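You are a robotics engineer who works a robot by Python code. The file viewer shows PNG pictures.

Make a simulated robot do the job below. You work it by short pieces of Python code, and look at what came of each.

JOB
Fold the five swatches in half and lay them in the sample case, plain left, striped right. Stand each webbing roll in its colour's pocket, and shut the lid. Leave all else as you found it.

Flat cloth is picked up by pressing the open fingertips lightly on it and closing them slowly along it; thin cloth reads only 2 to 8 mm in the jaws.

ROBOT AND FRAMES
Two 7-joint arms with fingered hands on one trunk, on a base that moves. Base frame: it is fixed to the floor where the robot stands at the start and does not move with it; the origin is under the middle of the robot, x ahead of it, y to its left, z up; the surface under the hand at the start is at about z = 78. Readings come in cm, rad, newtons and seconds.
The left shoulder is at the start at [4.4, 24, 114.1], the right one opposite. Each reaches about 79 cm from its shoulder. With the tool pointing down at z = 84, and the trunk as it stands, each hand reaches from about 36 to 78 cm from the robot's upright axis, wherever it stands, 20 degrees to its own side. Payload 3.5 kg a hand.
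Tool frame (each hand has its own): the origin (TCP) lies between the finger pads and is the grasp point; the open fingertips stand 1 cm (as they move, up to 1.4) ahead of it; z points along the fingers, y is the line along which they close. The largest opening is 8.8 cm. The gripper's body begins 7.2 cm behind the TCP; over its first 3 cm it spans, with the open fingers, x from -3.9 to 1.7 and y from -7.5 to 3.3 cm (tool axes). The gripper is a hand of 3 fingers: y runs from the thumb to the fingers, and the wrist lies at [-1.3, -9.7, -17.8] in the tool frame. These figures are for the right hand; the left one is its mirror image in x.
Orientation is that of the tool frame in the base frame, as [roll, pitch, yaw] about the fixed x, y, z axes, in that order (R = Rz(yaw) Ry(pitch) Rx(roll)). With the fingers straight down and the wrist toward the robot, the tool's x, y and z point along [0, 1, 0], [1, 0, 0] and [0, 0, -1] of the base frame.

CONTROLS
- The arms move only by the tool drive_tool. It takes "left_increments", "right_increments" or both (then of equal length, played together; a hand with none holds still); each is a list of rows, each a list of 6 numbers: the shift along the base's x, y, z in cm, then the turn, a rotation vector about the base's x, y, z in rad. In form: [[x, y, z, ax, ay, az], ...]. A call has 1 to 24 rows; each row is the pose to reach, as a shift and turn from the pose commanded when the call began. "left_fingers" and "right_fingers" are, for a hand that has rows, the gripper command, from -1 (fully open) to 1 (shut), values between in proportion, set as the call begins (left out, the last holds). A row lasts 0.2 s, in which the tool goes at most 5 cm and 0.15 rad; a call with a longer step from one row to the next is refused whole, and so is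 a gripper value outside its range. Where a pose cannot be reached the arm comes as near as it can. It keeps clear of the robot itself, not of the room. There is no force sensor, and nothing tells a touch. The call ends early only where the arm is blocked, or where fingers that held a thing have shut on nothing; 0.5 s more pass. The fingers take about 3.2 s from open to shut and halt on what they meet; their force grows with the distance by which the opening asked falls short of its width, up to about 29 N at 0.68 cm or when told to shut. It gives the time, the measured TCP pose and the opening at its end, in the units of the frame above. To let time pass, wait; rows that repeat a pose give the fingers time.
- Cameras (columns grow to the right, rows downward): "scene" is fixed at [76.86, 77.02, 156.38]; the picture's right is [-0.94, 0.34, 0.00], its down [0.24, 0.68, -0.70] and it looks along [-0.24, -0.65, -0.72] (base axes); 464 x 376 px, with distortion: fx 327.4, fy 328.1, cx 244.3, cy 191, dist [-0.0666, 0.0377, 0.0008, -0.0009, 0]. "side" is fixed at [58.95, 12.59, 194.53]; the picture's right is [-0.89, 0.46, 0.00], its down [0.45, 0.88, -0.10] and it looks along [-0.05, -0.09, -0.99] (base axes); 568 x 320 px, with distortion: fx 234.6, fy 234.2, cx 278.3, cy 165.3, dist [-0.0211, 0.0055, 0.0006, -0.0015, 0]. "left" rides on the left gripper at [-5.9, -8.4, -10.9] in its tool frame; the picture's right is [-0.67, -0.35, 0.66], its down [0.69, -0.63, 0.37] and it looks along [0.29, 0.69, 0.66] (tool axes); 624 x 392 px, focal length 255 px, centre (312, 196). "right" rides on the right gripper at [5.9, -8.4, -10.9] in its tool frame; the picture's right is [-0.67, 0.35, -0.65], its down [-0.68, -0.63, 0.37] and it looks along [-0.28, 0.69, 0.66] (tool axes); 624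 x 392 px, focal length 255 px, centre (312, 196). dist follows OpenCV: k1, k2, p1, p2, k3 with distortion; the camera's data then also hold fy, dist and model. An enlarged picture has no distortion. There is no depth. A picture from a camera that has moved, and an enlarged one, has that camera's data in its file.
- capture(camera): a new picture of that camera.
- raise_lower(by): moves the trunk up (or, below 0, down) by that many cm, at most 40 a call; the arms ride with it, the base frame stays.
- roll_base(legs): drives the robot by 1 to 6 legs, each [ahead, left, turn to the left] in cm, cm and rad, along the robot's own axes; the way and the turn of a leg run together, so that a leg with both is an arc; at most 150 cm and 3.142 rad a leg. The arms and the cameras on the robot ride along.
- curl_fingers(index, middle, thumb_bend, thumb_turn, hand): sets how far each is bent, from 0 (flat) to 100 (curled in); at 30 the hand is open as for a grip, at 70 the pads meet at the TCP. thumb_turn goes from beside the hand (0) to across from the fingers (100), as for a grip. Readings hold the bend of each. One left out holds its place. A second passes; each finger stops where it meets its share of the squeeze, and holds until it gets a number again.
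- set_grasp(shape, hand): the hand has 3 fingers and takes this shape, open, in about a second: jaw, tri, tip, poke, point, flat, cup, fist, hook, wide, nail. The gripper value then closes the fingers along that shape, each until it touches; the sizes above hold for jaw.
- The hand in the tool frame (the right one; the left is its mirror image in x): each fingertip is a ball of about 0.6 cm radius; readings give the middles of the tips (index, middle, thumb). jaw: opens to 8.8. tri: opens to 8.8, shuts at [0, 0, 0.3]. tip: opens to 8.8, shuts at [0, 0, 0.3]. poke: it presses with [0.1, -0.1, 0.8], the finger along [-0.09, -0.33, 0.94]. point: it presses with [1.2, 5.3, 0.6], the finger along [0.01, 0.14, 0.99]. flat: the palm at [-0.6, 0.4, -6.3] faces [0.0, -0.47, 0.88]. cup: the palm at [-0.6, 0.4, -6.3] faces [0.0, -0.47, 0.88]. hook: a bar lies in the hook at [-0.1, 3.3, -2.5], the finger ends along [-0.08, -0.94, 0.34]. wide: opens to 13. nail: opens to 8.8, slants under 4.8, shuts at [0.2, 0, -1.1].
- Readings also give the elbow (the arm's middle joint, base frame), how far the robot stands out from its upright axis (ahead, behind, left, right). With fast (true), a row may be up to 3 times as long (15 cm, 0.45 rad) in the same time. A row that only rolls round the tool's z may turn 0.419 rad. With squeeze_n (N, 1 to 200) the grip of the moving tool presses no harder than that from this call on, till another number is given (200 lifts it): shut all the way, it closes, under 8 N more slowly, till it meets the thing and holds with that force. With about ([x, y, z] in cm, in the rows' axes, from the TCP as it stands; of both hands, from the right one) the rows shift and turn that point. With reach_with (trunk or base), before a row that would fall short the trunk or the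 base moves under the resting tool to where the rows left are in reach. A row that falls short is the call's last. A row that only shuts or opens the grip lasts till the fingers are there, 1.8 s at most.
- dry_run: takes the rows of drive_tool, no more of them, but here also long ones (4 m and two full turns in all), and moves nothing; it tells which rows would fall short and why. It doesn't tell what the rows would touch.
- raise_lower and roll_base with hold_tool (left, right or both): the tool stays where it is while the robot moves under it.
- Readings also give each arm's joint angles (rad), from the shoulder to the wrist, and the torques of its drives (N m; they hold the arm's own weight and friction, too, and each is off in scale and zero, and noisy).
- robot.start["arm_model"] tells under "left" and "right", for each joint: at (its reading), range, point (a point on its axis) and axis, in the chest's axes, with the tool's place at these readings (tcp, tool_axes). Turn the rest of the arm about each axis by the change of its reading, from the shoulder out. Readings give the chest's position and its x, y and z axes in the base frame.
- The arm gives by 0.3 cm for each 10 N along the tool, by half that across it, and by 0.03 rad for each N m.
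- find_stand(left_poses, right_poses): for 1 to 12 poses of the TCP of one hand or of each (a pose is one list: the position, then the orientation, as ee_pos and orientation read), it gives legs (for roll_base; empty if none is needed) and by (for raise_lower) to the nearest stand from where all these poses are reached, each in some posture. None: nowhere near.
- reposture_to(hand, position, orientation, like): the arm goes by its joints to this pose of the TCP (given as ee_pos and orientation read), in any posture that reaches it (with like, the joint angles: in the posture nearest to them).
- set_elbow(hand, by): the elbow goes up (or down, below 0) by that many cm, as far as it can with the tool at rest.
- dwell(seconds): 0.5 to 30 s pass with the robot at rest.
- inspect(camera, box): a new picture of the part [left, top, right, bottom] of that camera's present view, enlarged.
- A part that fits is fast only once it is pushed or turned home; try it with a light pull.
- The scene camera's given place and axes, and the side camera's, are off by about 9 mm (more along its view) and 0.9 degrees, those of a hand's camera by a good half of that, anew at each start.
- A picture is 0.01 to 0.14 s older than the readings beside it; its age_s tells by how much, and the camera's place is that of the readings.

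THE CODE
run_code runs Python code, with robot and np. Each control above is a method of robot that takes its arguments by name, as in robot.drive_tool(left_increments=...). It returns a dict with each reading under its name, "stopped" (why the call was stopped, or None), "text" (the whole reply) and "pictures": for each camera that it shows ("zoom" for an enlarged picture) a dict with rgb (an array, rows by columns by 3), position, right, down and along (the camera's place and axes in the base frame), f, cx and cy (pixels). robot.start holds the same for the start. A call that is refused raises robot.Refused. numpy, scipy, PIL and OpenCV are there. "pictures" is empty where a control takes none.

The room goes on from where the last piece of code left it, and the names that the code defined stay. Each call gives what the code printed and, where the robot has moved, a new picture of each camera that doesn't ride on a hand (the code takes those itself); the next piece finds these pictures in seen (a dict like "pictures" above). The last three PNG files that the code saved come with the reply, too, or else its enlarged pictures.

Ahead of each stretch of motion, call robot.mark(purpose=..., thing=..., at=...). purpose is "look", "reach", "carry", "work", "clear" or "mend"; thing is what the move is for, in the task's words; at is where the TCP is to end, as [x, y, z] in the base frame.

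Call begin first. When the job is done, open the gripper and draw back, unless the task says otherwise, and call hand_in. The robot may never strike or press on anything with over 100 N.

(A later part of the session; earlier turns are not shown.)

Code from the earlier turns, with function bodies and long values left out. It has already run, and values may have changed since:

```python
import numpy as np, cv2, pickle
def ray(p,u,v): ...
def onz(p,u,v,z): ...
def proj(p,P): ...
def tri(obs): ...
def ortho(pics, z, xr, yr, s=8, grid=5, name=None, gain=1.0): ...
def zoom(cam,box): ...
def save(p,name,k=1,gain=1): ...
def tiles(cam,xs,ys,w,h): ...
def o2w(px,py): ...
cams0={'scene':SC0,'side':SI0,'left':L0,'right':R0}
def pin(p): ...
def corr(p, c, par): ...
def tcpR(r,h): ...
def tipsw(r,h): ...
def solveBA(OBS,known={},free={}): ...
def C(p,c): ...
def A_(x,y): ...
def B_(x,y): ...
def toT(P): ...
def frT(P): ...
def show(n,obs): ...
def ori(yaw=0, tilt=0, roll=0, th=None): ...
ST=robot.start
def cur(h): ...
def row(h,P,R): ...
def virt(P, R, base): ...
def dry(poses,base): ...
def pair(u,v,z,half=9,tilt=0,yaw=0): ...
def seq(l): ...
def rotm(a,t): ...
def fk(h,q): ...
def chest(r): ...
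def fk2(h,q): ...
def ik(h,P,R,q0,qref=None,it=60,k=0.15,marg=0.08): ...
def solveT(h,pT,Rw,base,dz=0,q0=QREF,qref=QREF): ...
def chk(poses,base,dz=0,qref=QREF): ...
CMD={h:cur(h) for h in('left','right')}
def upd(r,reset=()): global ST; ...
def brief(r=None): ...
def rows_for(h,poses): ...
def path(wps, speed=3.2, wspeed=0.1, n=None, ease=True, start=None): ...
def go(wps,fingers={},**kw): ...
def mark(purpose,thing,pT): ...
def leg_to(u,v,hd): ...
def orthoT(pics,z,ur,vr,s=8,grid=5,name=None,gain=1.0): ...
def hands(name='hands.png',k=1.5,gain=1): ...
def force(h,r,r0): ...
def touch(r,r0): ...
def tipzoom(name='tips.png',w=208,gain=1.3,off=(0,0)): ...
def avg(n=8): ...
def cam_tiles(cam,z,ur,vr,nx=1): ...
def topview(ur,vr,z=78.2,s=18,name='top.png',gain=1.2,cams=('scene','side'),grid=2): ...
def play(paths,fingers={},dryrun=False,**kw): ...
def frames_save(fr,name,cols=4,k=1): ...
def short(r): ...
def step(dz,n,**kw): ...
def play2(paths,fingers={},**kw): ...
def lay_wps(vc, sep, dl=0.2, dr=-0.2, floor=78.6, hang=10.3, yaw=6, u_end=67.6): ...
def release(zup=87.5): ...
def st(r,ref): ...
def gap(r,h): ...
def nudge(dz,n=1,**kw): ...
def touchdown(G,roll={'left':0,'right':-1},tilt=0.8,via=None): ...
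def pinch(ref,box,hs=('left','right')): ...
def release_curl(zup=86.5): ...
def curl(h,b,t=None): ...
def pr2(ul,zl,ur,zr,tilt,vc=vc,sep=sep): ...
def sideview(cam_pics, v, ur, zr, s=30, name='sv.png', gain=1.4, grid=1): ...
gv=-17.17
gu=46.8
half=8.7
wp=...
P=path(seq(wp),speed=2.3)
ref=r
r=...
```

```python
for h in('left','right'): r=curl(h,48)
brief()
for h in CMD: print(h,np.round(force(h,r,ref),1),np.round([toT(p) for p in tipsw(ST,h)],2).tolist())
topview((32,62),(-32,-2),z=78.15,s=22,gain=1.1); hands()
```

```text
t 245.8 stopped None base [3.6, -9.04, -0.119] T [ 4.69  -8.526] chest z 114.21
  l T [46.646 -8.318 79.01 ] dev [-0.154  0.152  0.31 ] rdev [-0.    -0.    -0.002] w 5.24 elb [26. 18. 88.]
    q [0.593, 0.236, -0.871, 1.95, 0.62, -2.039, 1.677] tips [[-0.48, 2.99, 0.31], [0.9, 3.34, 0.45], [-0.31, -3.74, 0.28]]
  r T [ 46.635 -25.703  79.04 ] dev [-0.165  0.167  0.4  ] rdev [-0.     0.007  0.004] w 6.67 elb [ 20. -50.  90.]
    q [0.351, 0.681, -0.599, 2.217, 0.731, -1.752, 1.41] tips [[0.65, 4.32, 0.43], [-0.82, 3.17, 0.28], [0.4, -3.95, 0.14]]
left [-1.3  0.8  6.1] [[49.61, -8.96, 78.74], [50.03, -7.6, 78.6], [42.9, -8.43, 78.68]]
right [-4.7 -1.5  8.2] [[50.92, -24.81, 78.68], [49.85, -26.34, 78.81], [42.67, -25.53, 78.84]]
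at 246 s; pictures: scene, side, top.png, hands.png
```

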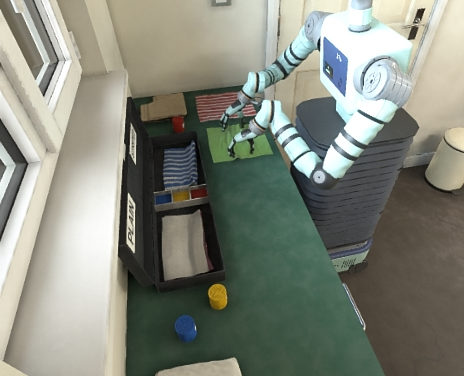

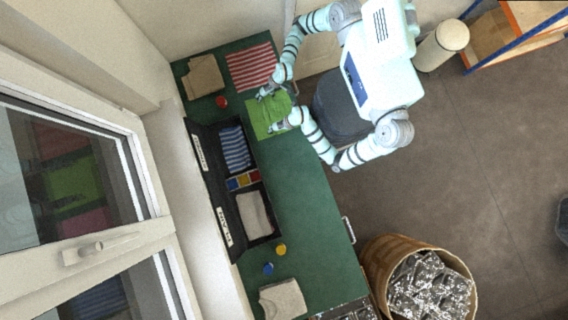

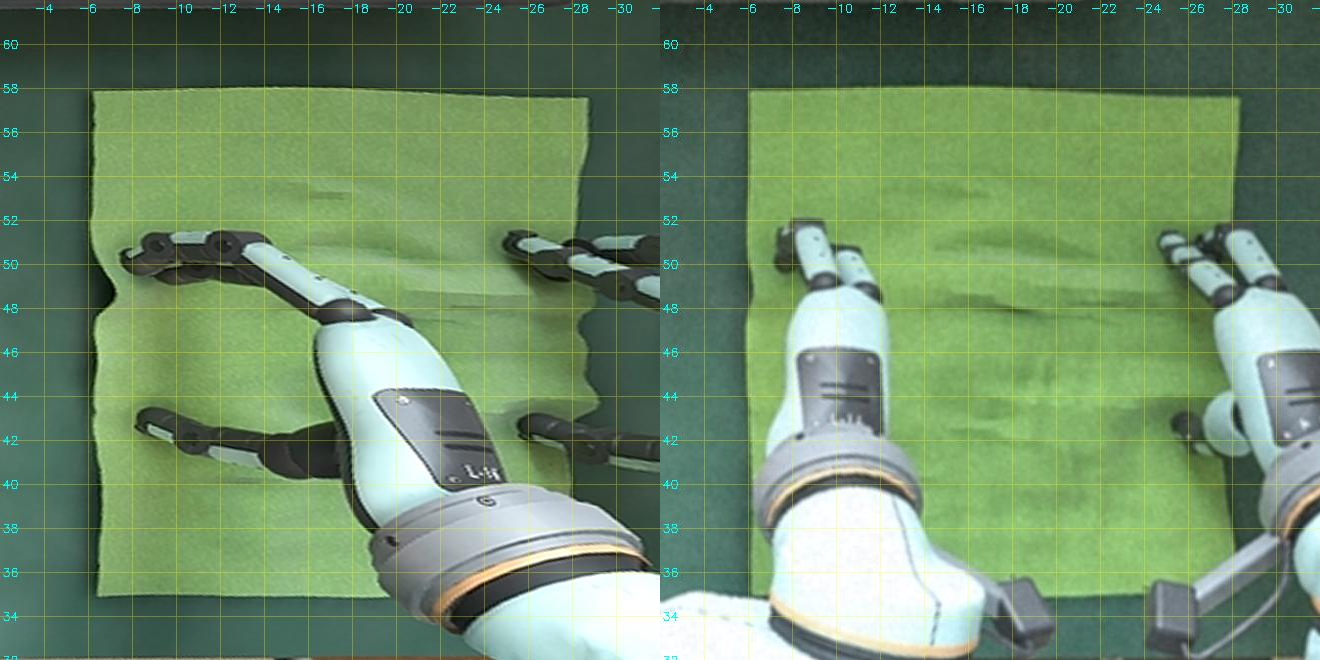

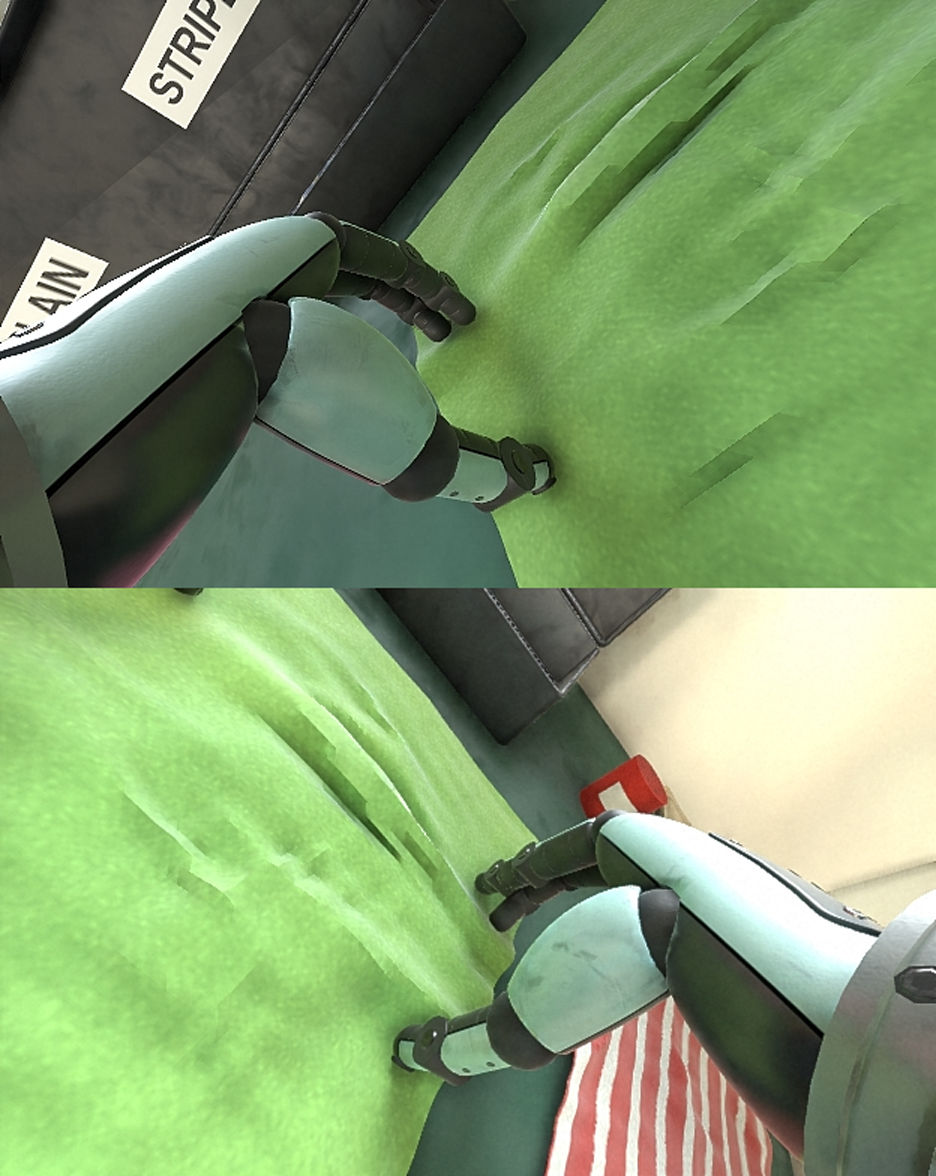

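```python
nudge({'left':0.04,'right':0.13})
for h in('right','left'): r=curl(h,59)
brief()
for h in CMD: print(h,np.round(force(h,r,ref),1),np.round([toT(p) for p in tipsw(ST,h)],2).tolist())
topview((32,62),(-32,-2),z=78.15,s=22,gain=1.1); tipzoom()
```

```text
t 248.2 stopped None base [3.59, -9.04, -0.119] T [ 4.68  -8.527] chest z 114.21
  l T [46.574 -8.388 79.07 ] dev [-0.226  0.082  0.33 ] rdev [-0.002  0.006 -0.002] w 3.3 elb [26. 18. 88.]
    q [0.593, 0.23, -0.867, 1.95, 0.625, -2.047, 1.677] tips [[-0.48, 1.8, 0.31], [0.85, 1.91, 0.41], [-0.41, -3.0, 0.32]]
  r T [ 46.728 -25.722  79.15 ] dev [-0.072  0.148  0.38 ] rdev [ 0.002 -0.002 -0.   ] w 4.05 elb [ 19. -50.  90.]
    q [0.349, 0.682, -0.597, 2.218, 0.719, -1.747, 1.412] tips [[0.59, 3.4, 0.57], [-0.9, 1.92, 0.32], [0.66, -2.1, 0.28]]
left [-4.5  1.1  6.9] [[48.35, -8.96, 78.77], [48.53, -7.64, 78.67], [43.56, -8.64, 78.73]]
right [0.2 0.3 6.6] [[50.11, -24.95, 78.66], [48.7, -26.52, 78.88], [44.6, -25.17, 78.82]]
at 248 s; pictures: scene, side, top.png, tips.png
```

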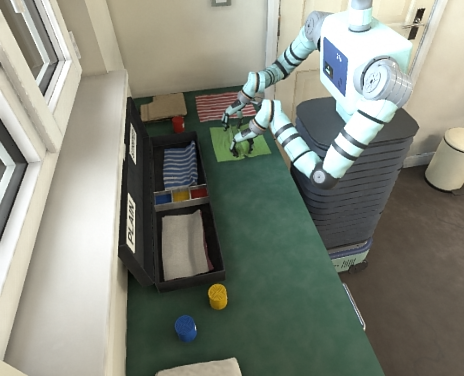

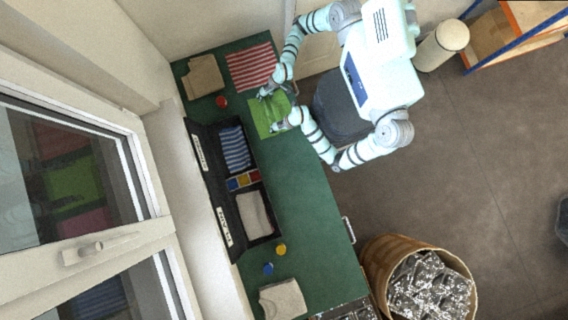

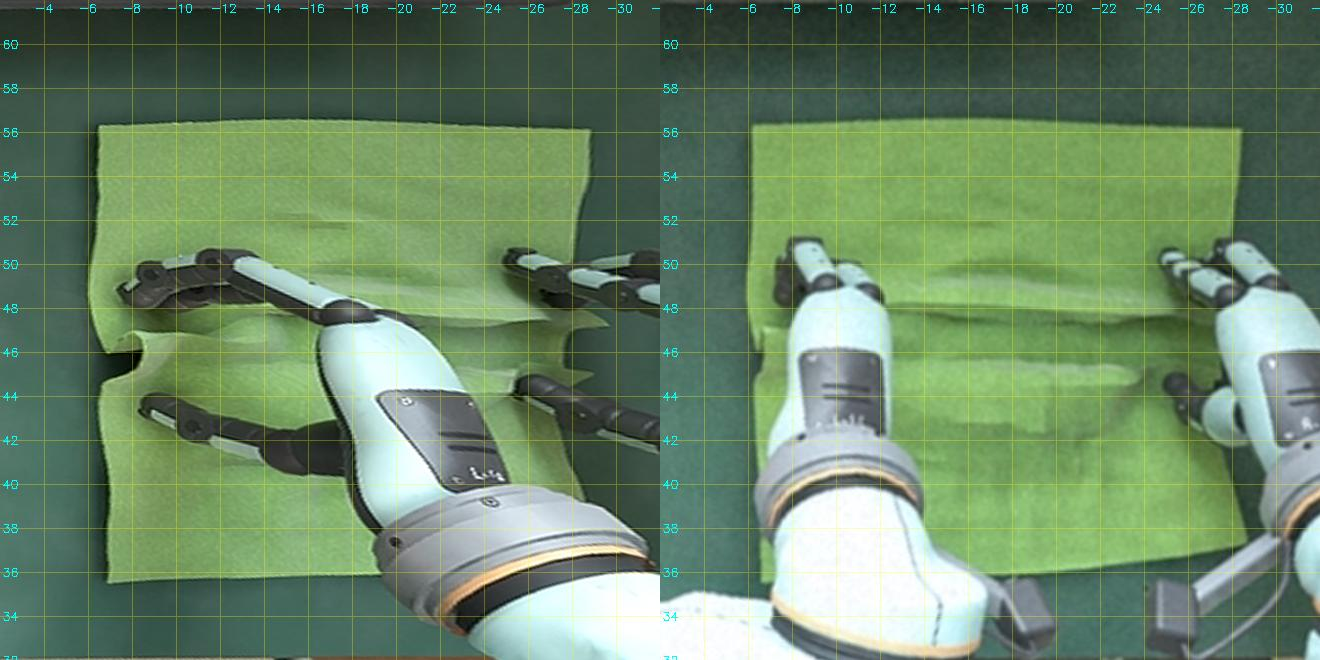

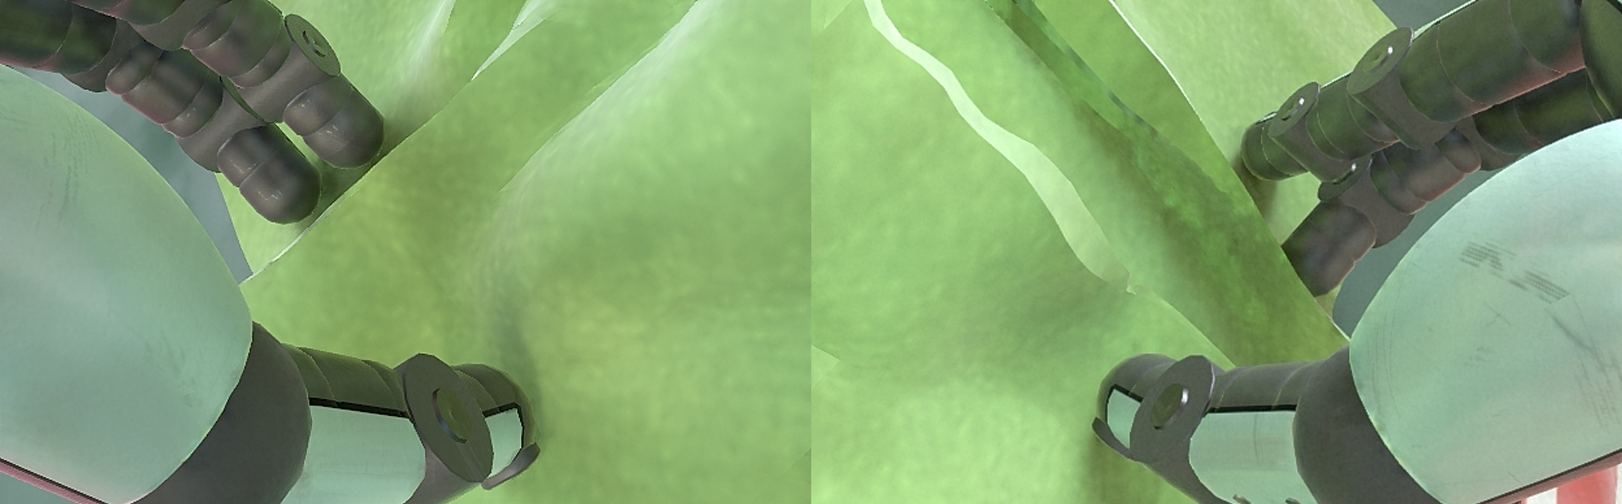

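```python
P={h:[(toT(CMD[h][0])+[du*k,0,dz],CMD[h][1]) for k in (0.3,0.6,1,1,1,1)] for h,dz,du in(('left',0.25,-0.4),('right',0.25,0))}
r=play2(P,{'left':1,'right':1},squeeze_n=7)
brief()
for h in CMD: print(h,np.round(force(h,r,ref),1),np.round([toT(p) for p in tipsw(ST,h)],2).tolist())
topview((32,62),(-32,-2),z=78.15,s=22,gain=1.1); tipzoom()
```

```text
t 249.9 stopped None base [3.6, -9.04, -0.119] T [ 4.69  -8.526] chest z 114.2
  l T [46.326 -8.338 79.04 ] dev [-0.074  0.132  0.05 ] rdev [-0.    -0.001  0.   ] w 1.11 elb [25. 18. 87.]
    q [0.583, 0.23, -0.874, 1.963, 0.611, -2.054, 1.684] tips [[-0.5, 0.02, 0.19], [0.89, -0.03, 0.29], [-0.05, -2.58, 0.1]]
  r T [ 46.754 -25.769  79.28 ] dev [-0.046  0.101  0.26 ] rdev [-0.     0.003 -0.   ] w 1.95 elb [ 20. -50.  90.]
    q [0.351, 0.681, -0.593, 2.225, 0.731, -1.761, 1.415] tips [[0.49, 4.66, 0.35], [-0.96, 0.62, 0.55], [0.13, -0.89, 0.29]]
left [ 0.9 -0.6 -0.1] [[46.32, -8.84, 78.85], [46.35, -7.45, 78.75], [43.75, -8.25, 78.9]]
right [-0.   1.2  4.2] [[51.39, -25.04, 79.02], [47.43, -26.69, 78.74], [45.86, -25.69, 78.97]]
at 250 s; pictures: scene, side, top.png, tips.png
```

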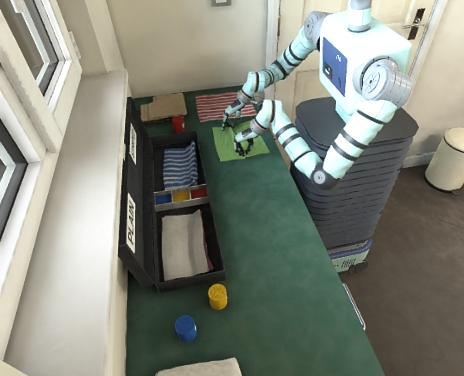

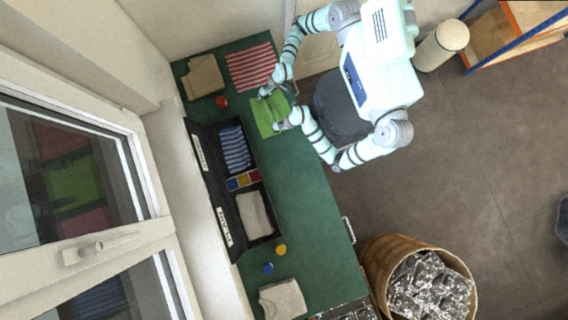

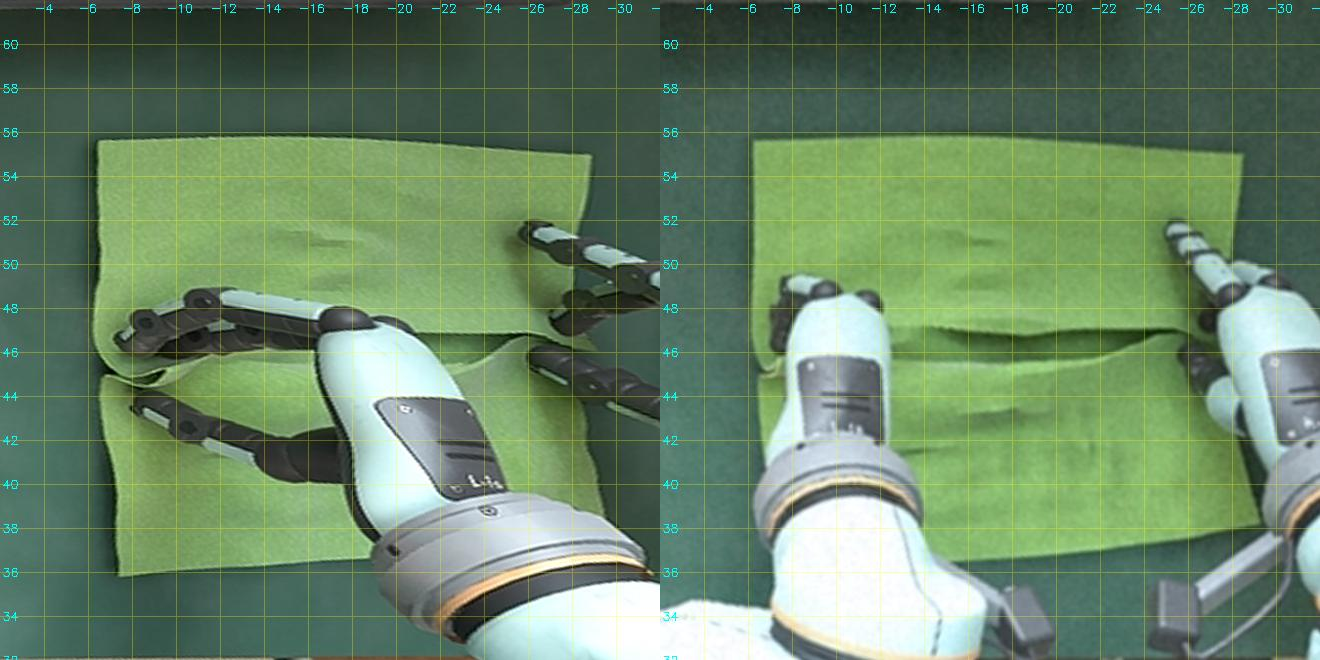

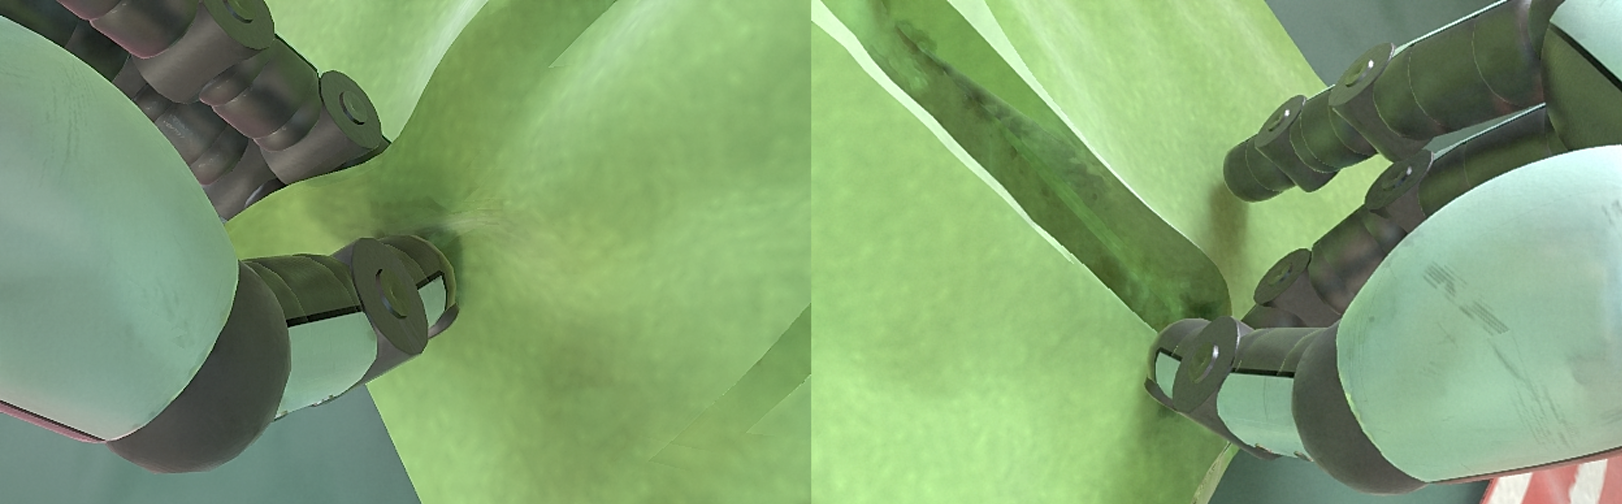

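```python
print({k:v for k,v in ST.items() if 'bend' in k or 'curl' in k})
r=upd(robot.curl_fingers(thumb_bend=73,hand='left'))
r=upd(robot.curl_fingers(index=73,hand='right'))
brief()
print({k:v for k,v in ST.items() if 'bend' in k or 'curl' in k})
for h in CMD: print(h,np.round(force(h,r,ref),1),np.round([toT(p) for p in tipsw(ST,h)],2).tolist())
topview((32,62),(-32,-2),z=78.15,s=22,gain=1.1); tipzoom()
```

```text
{'left_bend': [72.0, 72.0, 55.0, 100.0], 'right_bend': [32.0, 68.0, 73.0, 100.0]}
t 252.9 stopped None base [3.6, -9.04, -0.119] T [ 4.69  -8.526] chest z 114.2
  l T [46.377 -8.342 79.11 ] dev [-0.023  0.128  0.12 ] rdev [-0.    -0.001  0.   ] w 0.0 elb [25. 18. 87.]
    q [0.583, 0.229, -0.873, 1.965, 0.613, -2.058, 1.684] tips [[-0.47, -0.42, 0.13], [0.92, -0.16, 0.3], [-0.04, -1.6, 0.38]]
  r T [ 46.814 -25.771  79.24 ] dev [0.014 0.099 0.22 ] rdev [-0.002  0.002 -0.   ] w 0.96 elb [ 20. -50.  90.]
    q [0.351, 0.682, -0.595, 2.224, 0.728, -1.758, 1.414] tips [[0.71, 2.13, 0.61], [-0.92, 0.5, 0.41], [0.21, -0.04, 0.07]]
{'left_bend': [72.0, 72.0, 64.0, 100.0], 'right_bend': [51.0, 70.0, 74.0, 100.0]}
left [ 2.7 -0.7  1.5] [[45.93, -8.79, 78.97], [46.27, -7.41, 78.81], [44.78, -8.3, 78.71]]
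right [0.2 0.7 4.8] [[48.92, -24.95, 78.67], [47.37, -26.66, 78.84], [46.76, -25.56, 79.17]]
at 253 s; pictures: scene, side, top.png, tips.png
```

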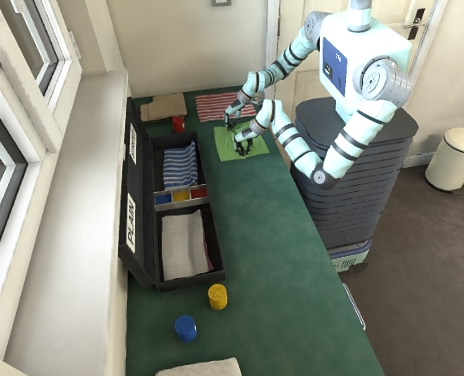

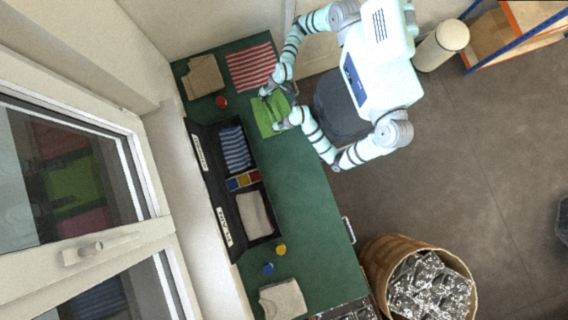

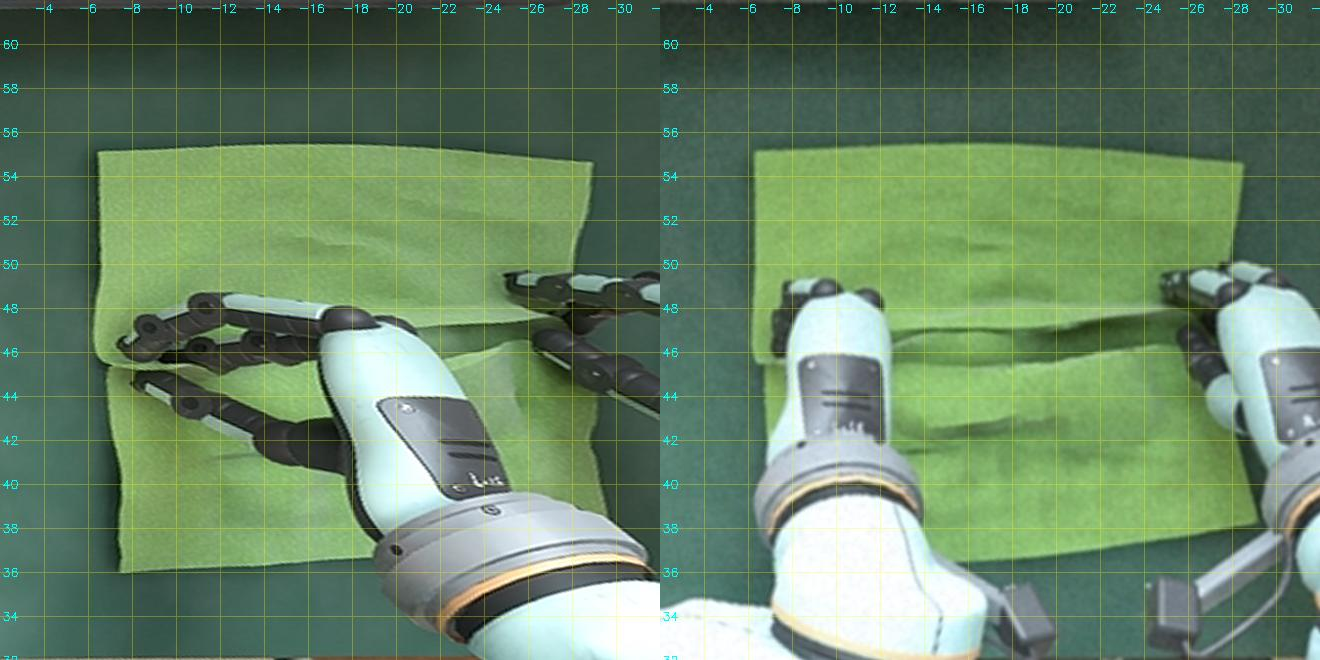

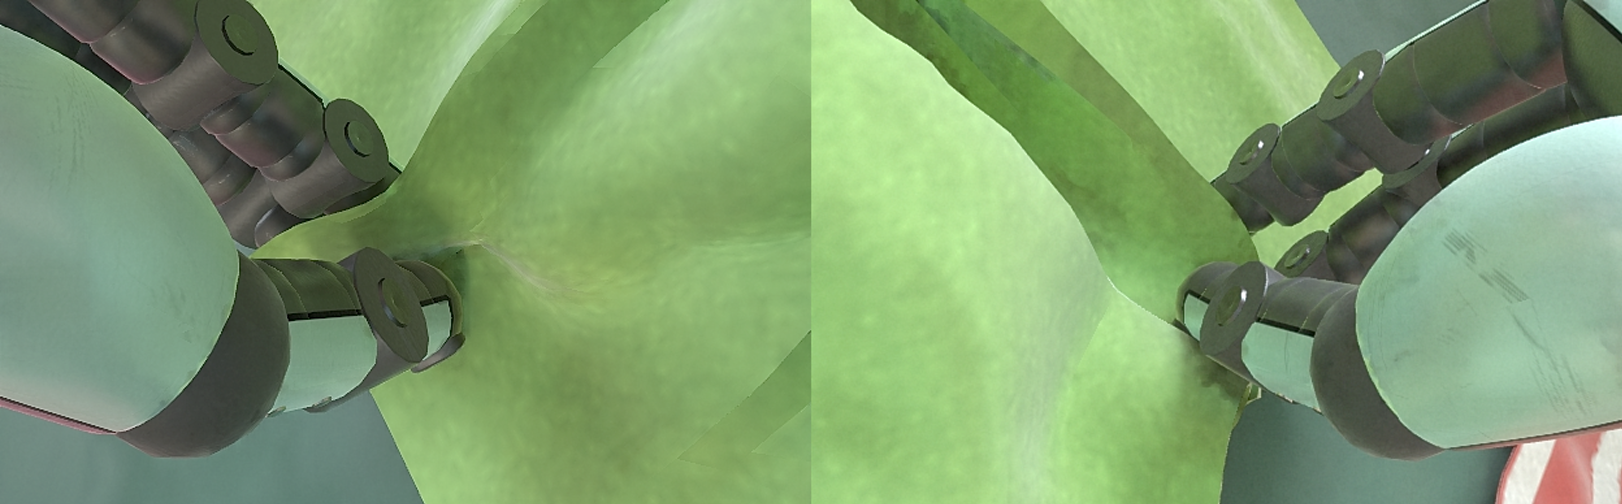

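```python
p0=C(cams0['scene'],'scene'); uv=proj(p0,frT([46.8,-26,79]))
z1=zoom('scene',[uv[0]-22,uv[1]-20,uv[0]+22,uv[1]+16])
p1=C(cams0['side'],'side'); uv=proj(p1,frT([46.8,-26,79]))
z2=zoom('side',[uv[0]-18,uv[1]-15,uv[0]+18,uv[1]+15])
save(z1['rgb'],'z1.png',2.5,1.1); save(z2['rgb'],'z2.png',2.5,1.1); hands()
print(z1['rgb'].shape)
```

```text
(380, 464, 3)
at 253 s; pictures: z1.png, z2.png, hands.png
```

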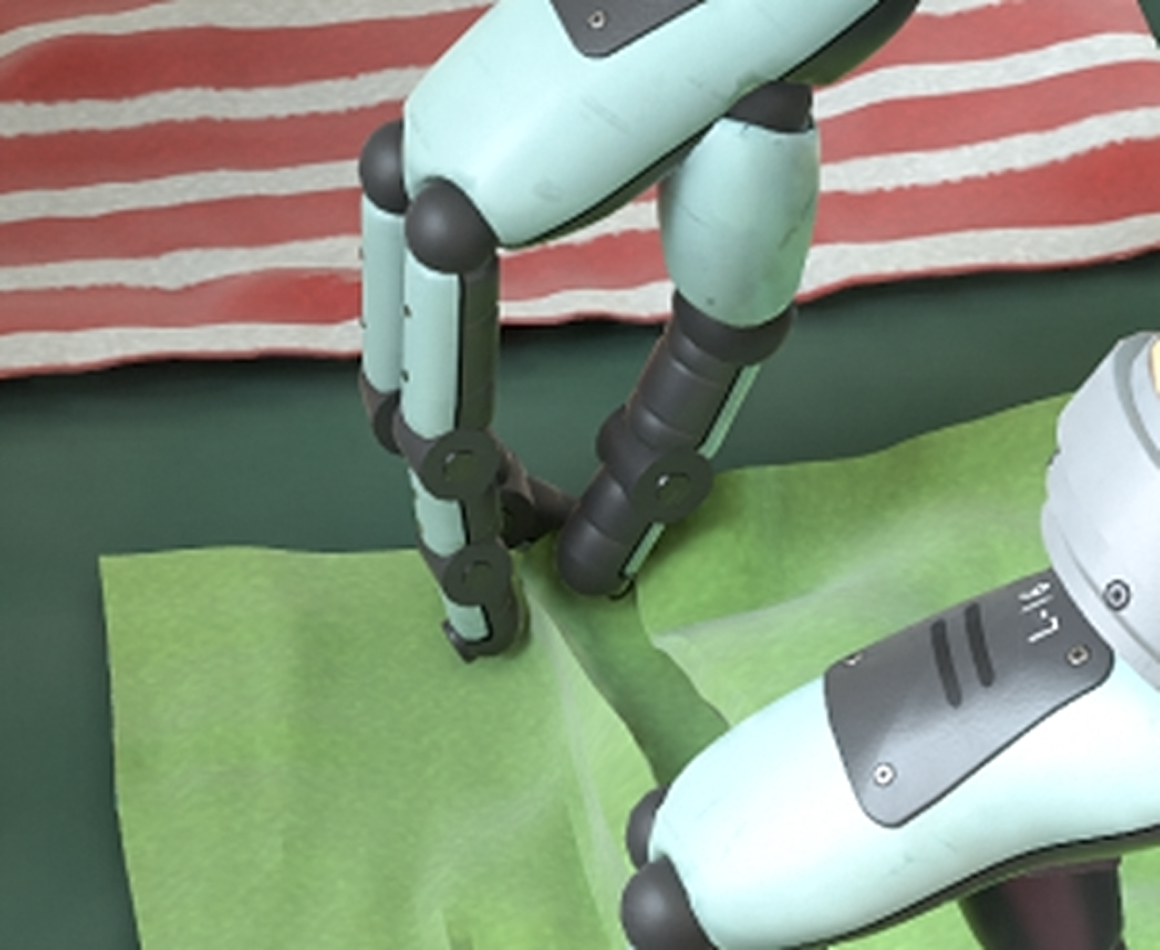

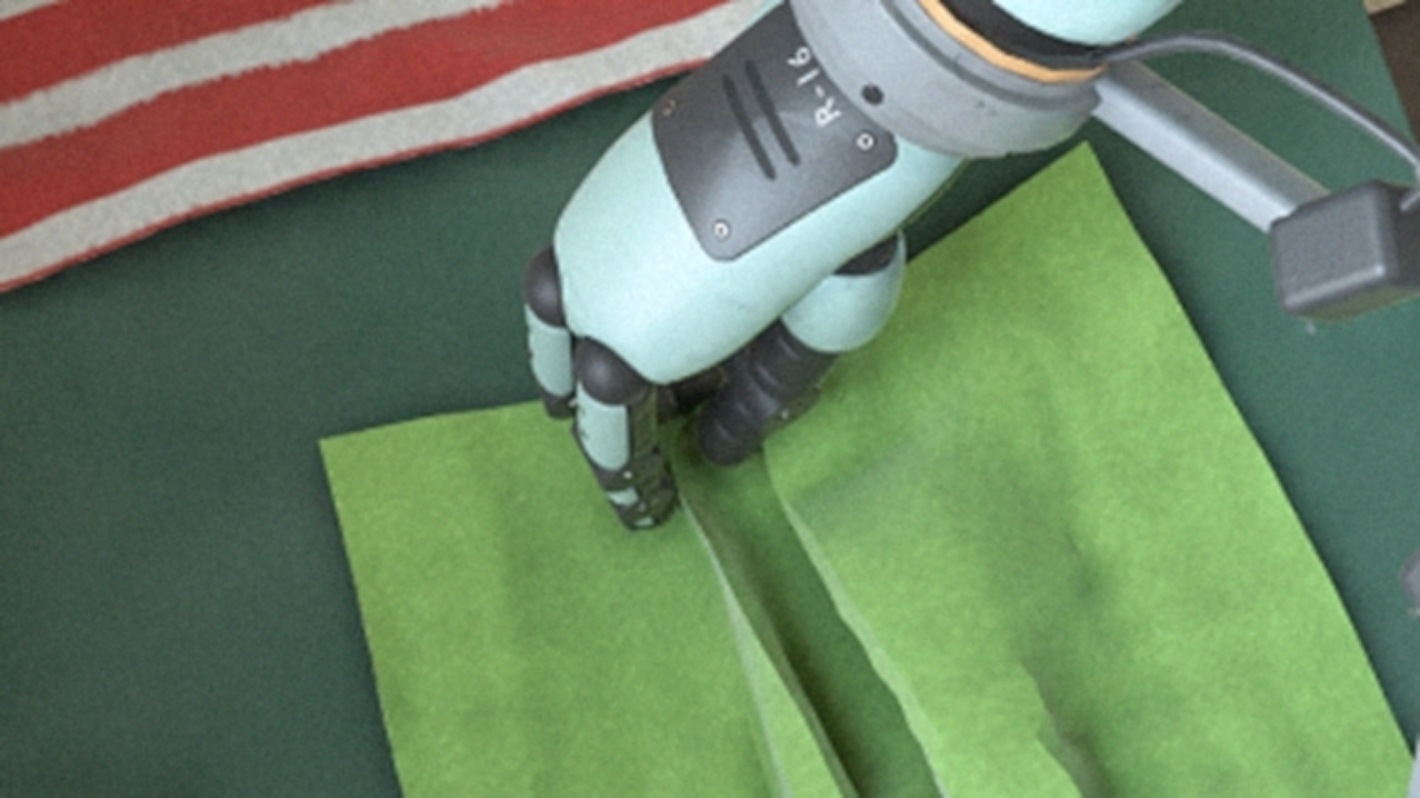

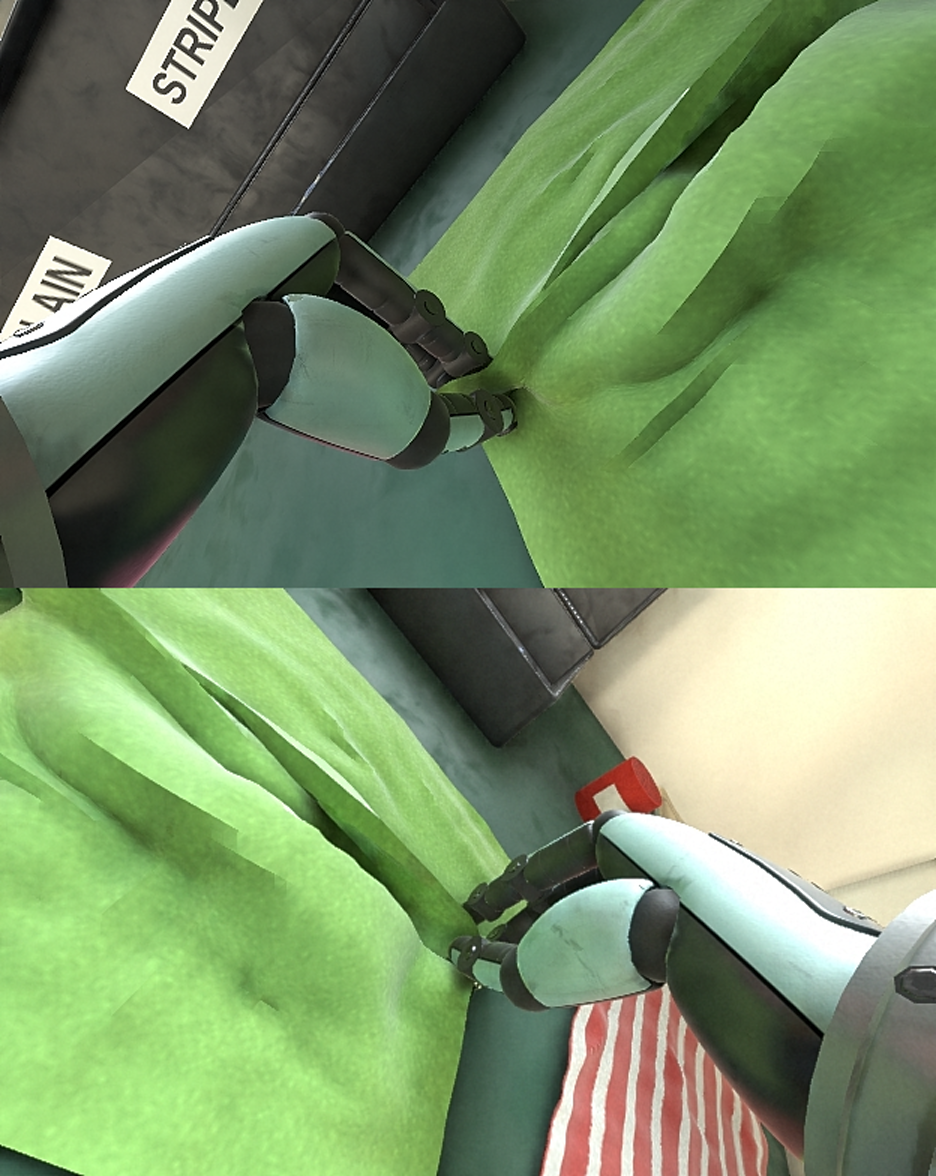

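```python
mark('mend','green plain swatch',[48.4,gv-half,79.0])
r=upd(robot.curl_fingers(index=30,middle=30,hand='right'))
brief()
for h in CMD: print(h,np.round(force(h,r,ref),1),np.round([toT(p) for p in tipsw(ST,h)],2).tolist())
topview((32,62),(-32,-2),z=78.15,s=22,gain=1.1)
uv=proj(p0,frT([46.8,-22,79]))
z1=zoom('scene',[uv[0]-32,uv[1]-22,uv[0]+32,uv[1]+26]); save(z1['rgb'],'z1.png',2.2,1.1); hands()
```

```text
t 254.6 stopped None base [3.6, -9.04, -0.119] T [ 4.69  -8.526] chest z 114.2
  l T [46.356 -8.334 79.12 ] dev [-0.044  0.136  0.13 ] rdev [-0.    -0.001  0.   ] w 0.0 elb [25. 18. 87.]
    q [0.583, 0.229, -0.873, 1.963, 0.614, -2.056, 1.684] tips [[-0.47, -0.42, 0.13], [0.92, -0.16, 0.3], [-0.04, -1.6, 0.38]]
  r T [ 46.725 -25.782  79.21 ] dev [-0.075  0.088  0.19 ] rdev [-0.     0.003 -0.   ] w 1.16 elb [ 19. -50.  90.]
    q [0.349, 0.682, -0.595, 2.224, 0.73, -1.759, 1.415] tips [[0.37, 2.99, 0.59], [-0.94, 1.2, 0.49], [0.21, 0.4, -0.1]]
left [ 1.7 -0.   2.2] [[45.91, -8.78, 78.98], [46.25, -7.41, 78.82], [44.76, -8.29, 78.72]]
right [-2.4 -0.1  3.8] [[49.7, -25.26, 78.68], [47.98, -26.66, 78.74], [47.11, -25.55, 79.32]]
at 255 s; pictures: scene, side, top.png, z1.png, hands.png
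```

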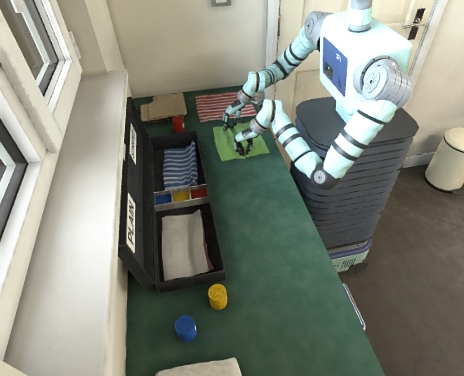

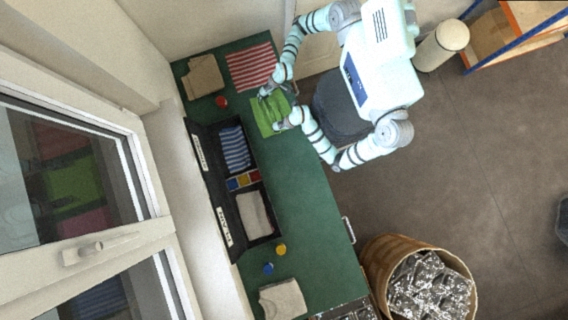

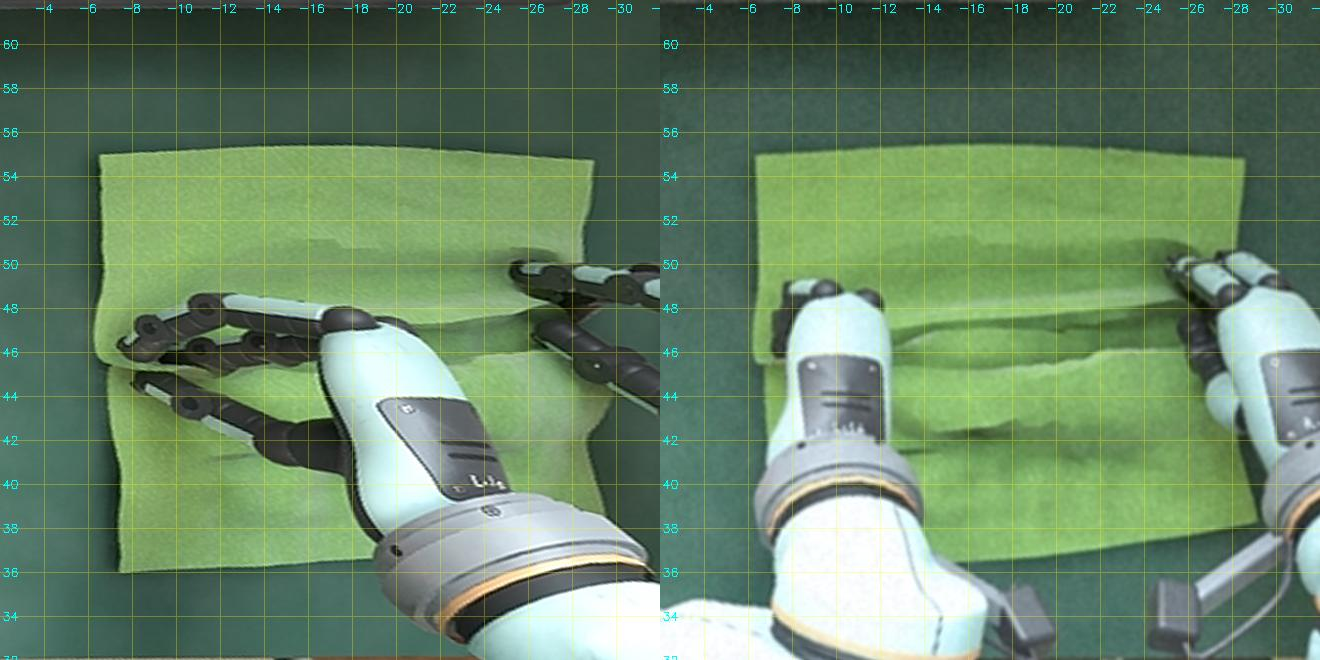

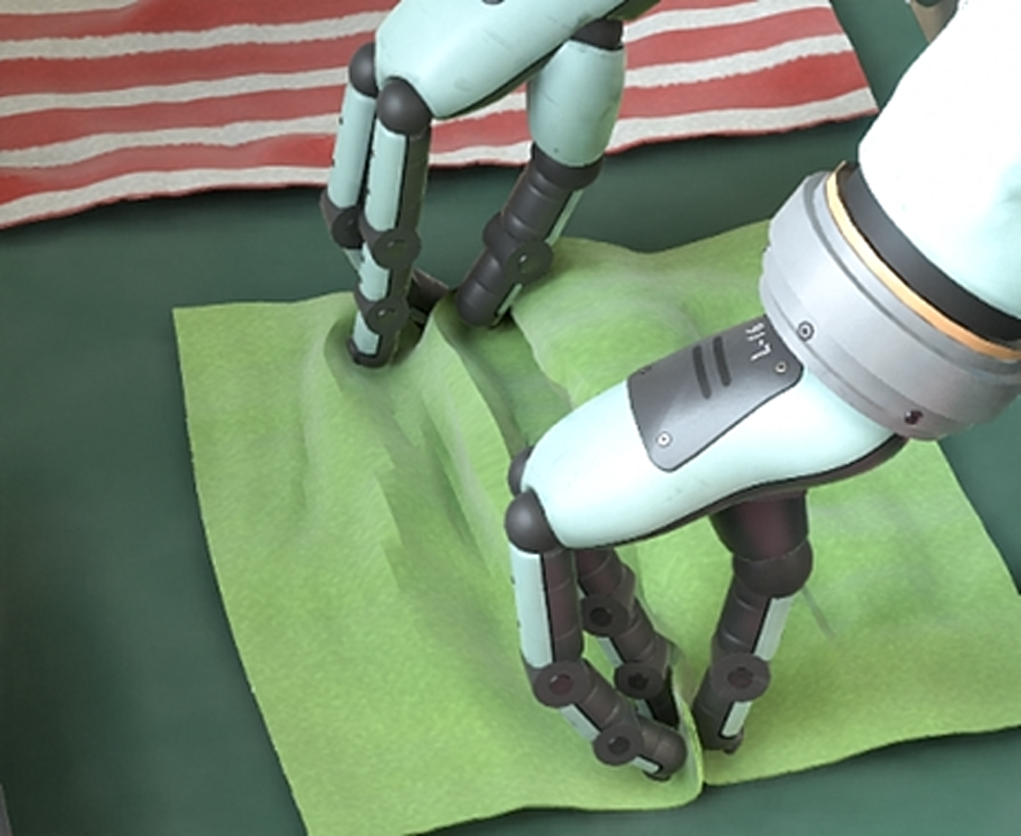

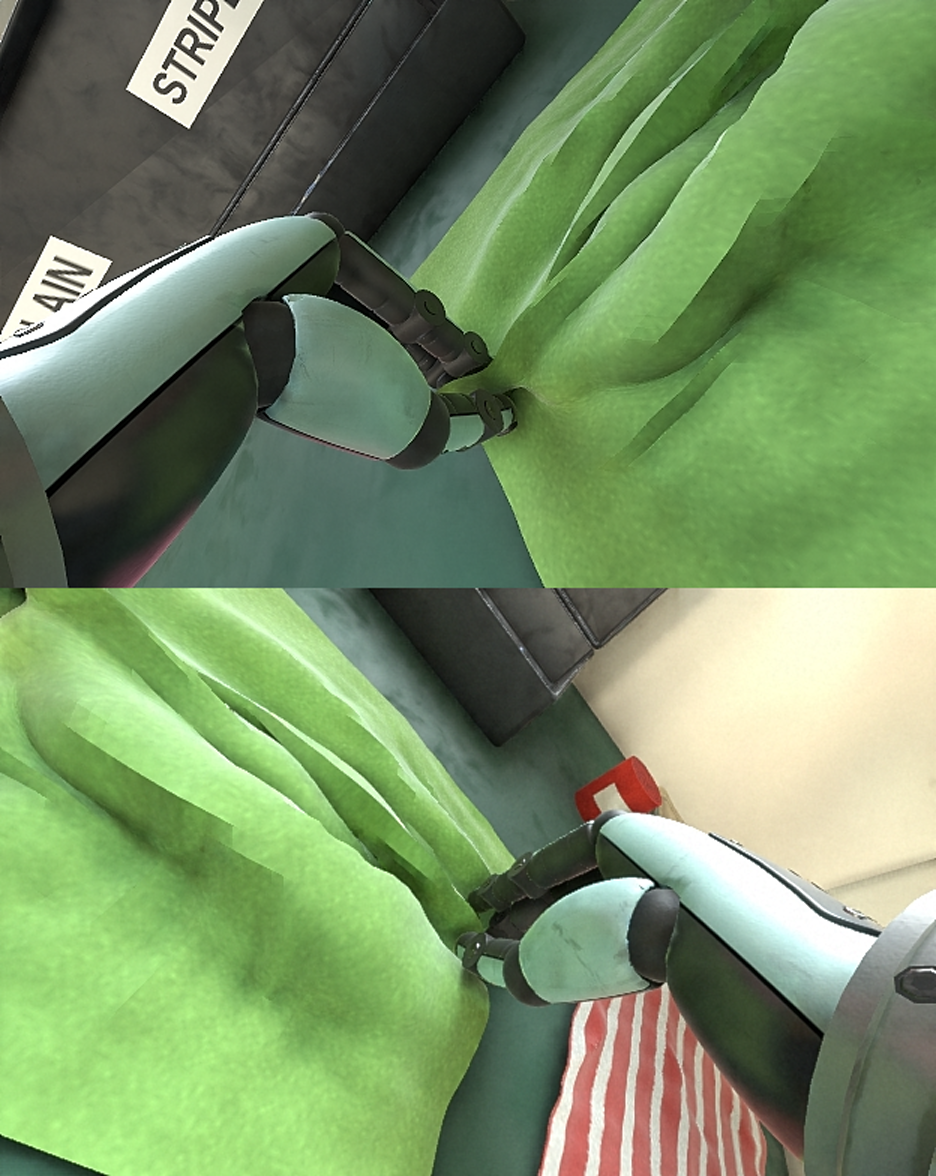

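```python
vr_=gv-half
s1a=[([46.9,vr_,81.0],ori(3,0)),([47.8,vr_,81.6],ori(3,-6)),([48.2,vr_,80.3],ori(3,-9)),([48.2,vr_,79.62],ori(3,-9))]
s1b=[([52.4,vr_+0.2,79.62],ori(3,-9))]
s2a=[([51.5,vr_,81.0],ori(3,-6)),([46.5,vr_-0.3,81.4],ori(3,5)),([44.8,vr_-0.4,80.2],ori(3,8)),([44.8,vr_-0.4,79.25],ori(3,8))]
s2b=[([41.2,vr_-0.1,79.25],ori(3,8))]
chk({'right':s1a+s1b+s2a+s2b},(4.69,-8.53,0))
Pa=path({'right':s1a},n=14); print(play(Pa,dryrun=True)['text'][:50])
```

```text
base (4.69, -8.53, 0) 0
  r [ 46.9  -25.87  81.  ] err 0.0 0.00 q [ 0.38  0.66 -0.53  2.23  0.84 -1.85  1.4 ] elbow [ 20. -49.  90.]
  r [ 47.8  -25.87  81.6 ] err 0.0 0.00 q [ 0.46  0.63 -0.5   2.16  1.03 -1.99  1.43] elbow [ 22. -48.  91.]
  r [ 48.2  -25.87  80.3 ] err 0.0 0.00 q [ 0.48  0.62 -0.5   2.09  1.06 -1.98  1.41] elbow [ 23. -47.  91.]
  r [ 48.2  -25.87  79.62] err 0.0 0.00 q [ 0.47  0.61 -0.51  2.08  1.03 -1.95  1.39] elbow [ 22. -47.  90.]
  r [ 52.4  -25.67  79.62] err 0.0 0.00 q [ 0.57  0.58 -0.5   1.92  1.03 -1.89  1.31] elbow [ 25. -46.  91.]
  r [ 51.5  -25.87  81.  ] err 0.0 0.00 q [ 0.54  0.61 -0.49  2.01  1.01 -1.9   1.34] elbow [ 24. -47.  91.]
  r [ 46.5  -26.17  81.4 ] err 0.0 0.00 q [ 0.33  0.69 -0.55  2.28  0.71 -1.76  1.39] elbow [ 18. -50.  90.]
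  r [ 44.8  -26.27  80.2 ] err 0.0 0.00 q [ 0.25  0.72 -0.6   2.32  0.55 -1.66  1.4 ] elbow [ 16. -51.  90.]
  r [ 44.8  -26.27  79.25] err 0.0 0.00 q [ 0.24  0.72 -0.61  2.3   0.52 -1.62  1.39] elbow [ 15. -51.  90.]
  r [ 41.2  -25.97  79.25] err 0.0 0.00 q [ 0.16  0.74 -0.66  2.4   0.45 -1.66  1.44] elbow [ 13. -51.  90.]
every row is in reach
right fingertips at the last
at 255 s; pictures: scene, side
```

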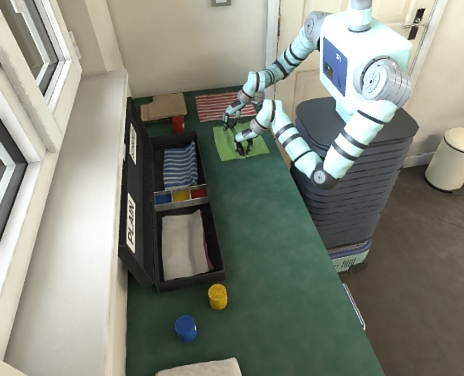

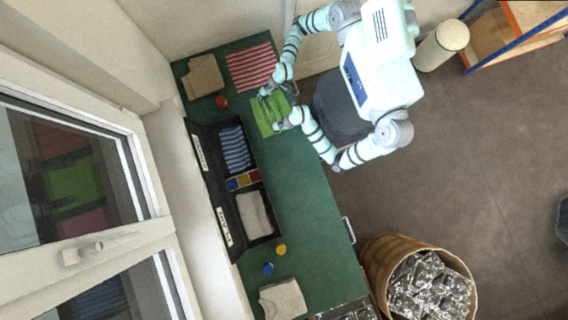

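```python
rows=[([46.8,vr_,80.2],ori(3,1)),([46.9,vr_,81.2],ori(3,0))]
rows+=path({'right':s1a[1:]},n=12,start={'right':(np.array(rows[-1][0]),rows[-1][1])})['right']
rows+=path({'right':s1b},n=6,start={'right':(np.array(rows[-1][0]),rows[-1][1])})['right']
r=play2({'right':rows},{'right':-1},squeeze_n=200)
brief()
for h in CMD: print(h,np.round(force(h,r,ref),1),np.round([toT(p) for p in tipsw(ST,h)],2).tolist())
topview((32,62),(-32,-2),z=78.15,s=22,gain=1.1)
z1=zoom('scene',[uv[0]-32,uv[1]-22,uv[0]+32,uv[1]+26]); save(z1['rgb'],'z1.png',2.2,1.1); hands()
```

```text
t 259.5 stopped None base [3.6, -9.04, -0.119] T [ 4.69  -8.526] chest z 114.2
  l T [46.336 -8.337 79.12 ] dev [-0.064  0.133  0.13 ] rdev [-0.    -0.001  0.   ] w 0.0 elb [25. 18. 87.]
    q [0.583, 0.229, -0.873, 1.963, 0.613, -2.056, 1.684] tips [[-0.47, -0.42, 0.13], [0.92, -0.16, 0.3], [-0.04, -1.6, 0.38]]
  r T [ 52.292 -25.492  79.87 ] dev [-0.108  0.178  0.25 ] rdev [ 0.003 -0.005  0.002] w 8.79 elb [ 26. -47.  91.]
    q [0.56, 0.6, -0.52, 1.957, 1.03, -1.89, 1.351] tips [[0.55, 4.91, 0.24], [-0.85, 4.75, 0.39], [-0.04, -5.05, 0.09]]
left [ 1.8 -0.4  1.9] [[45.89, -8.78, 78.98], [46.23, -7.41, 78.82], [44.74, -8.29, 78.72]]
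right [-3.6  0.5  2.4] [[57.07, -24.68, 78.89], [56.97, -26.09, 78.76], [47.3, -25.8, 80.54]]
at 259 s; pictures: scene, side, top.png, z1.png, hands.png
```

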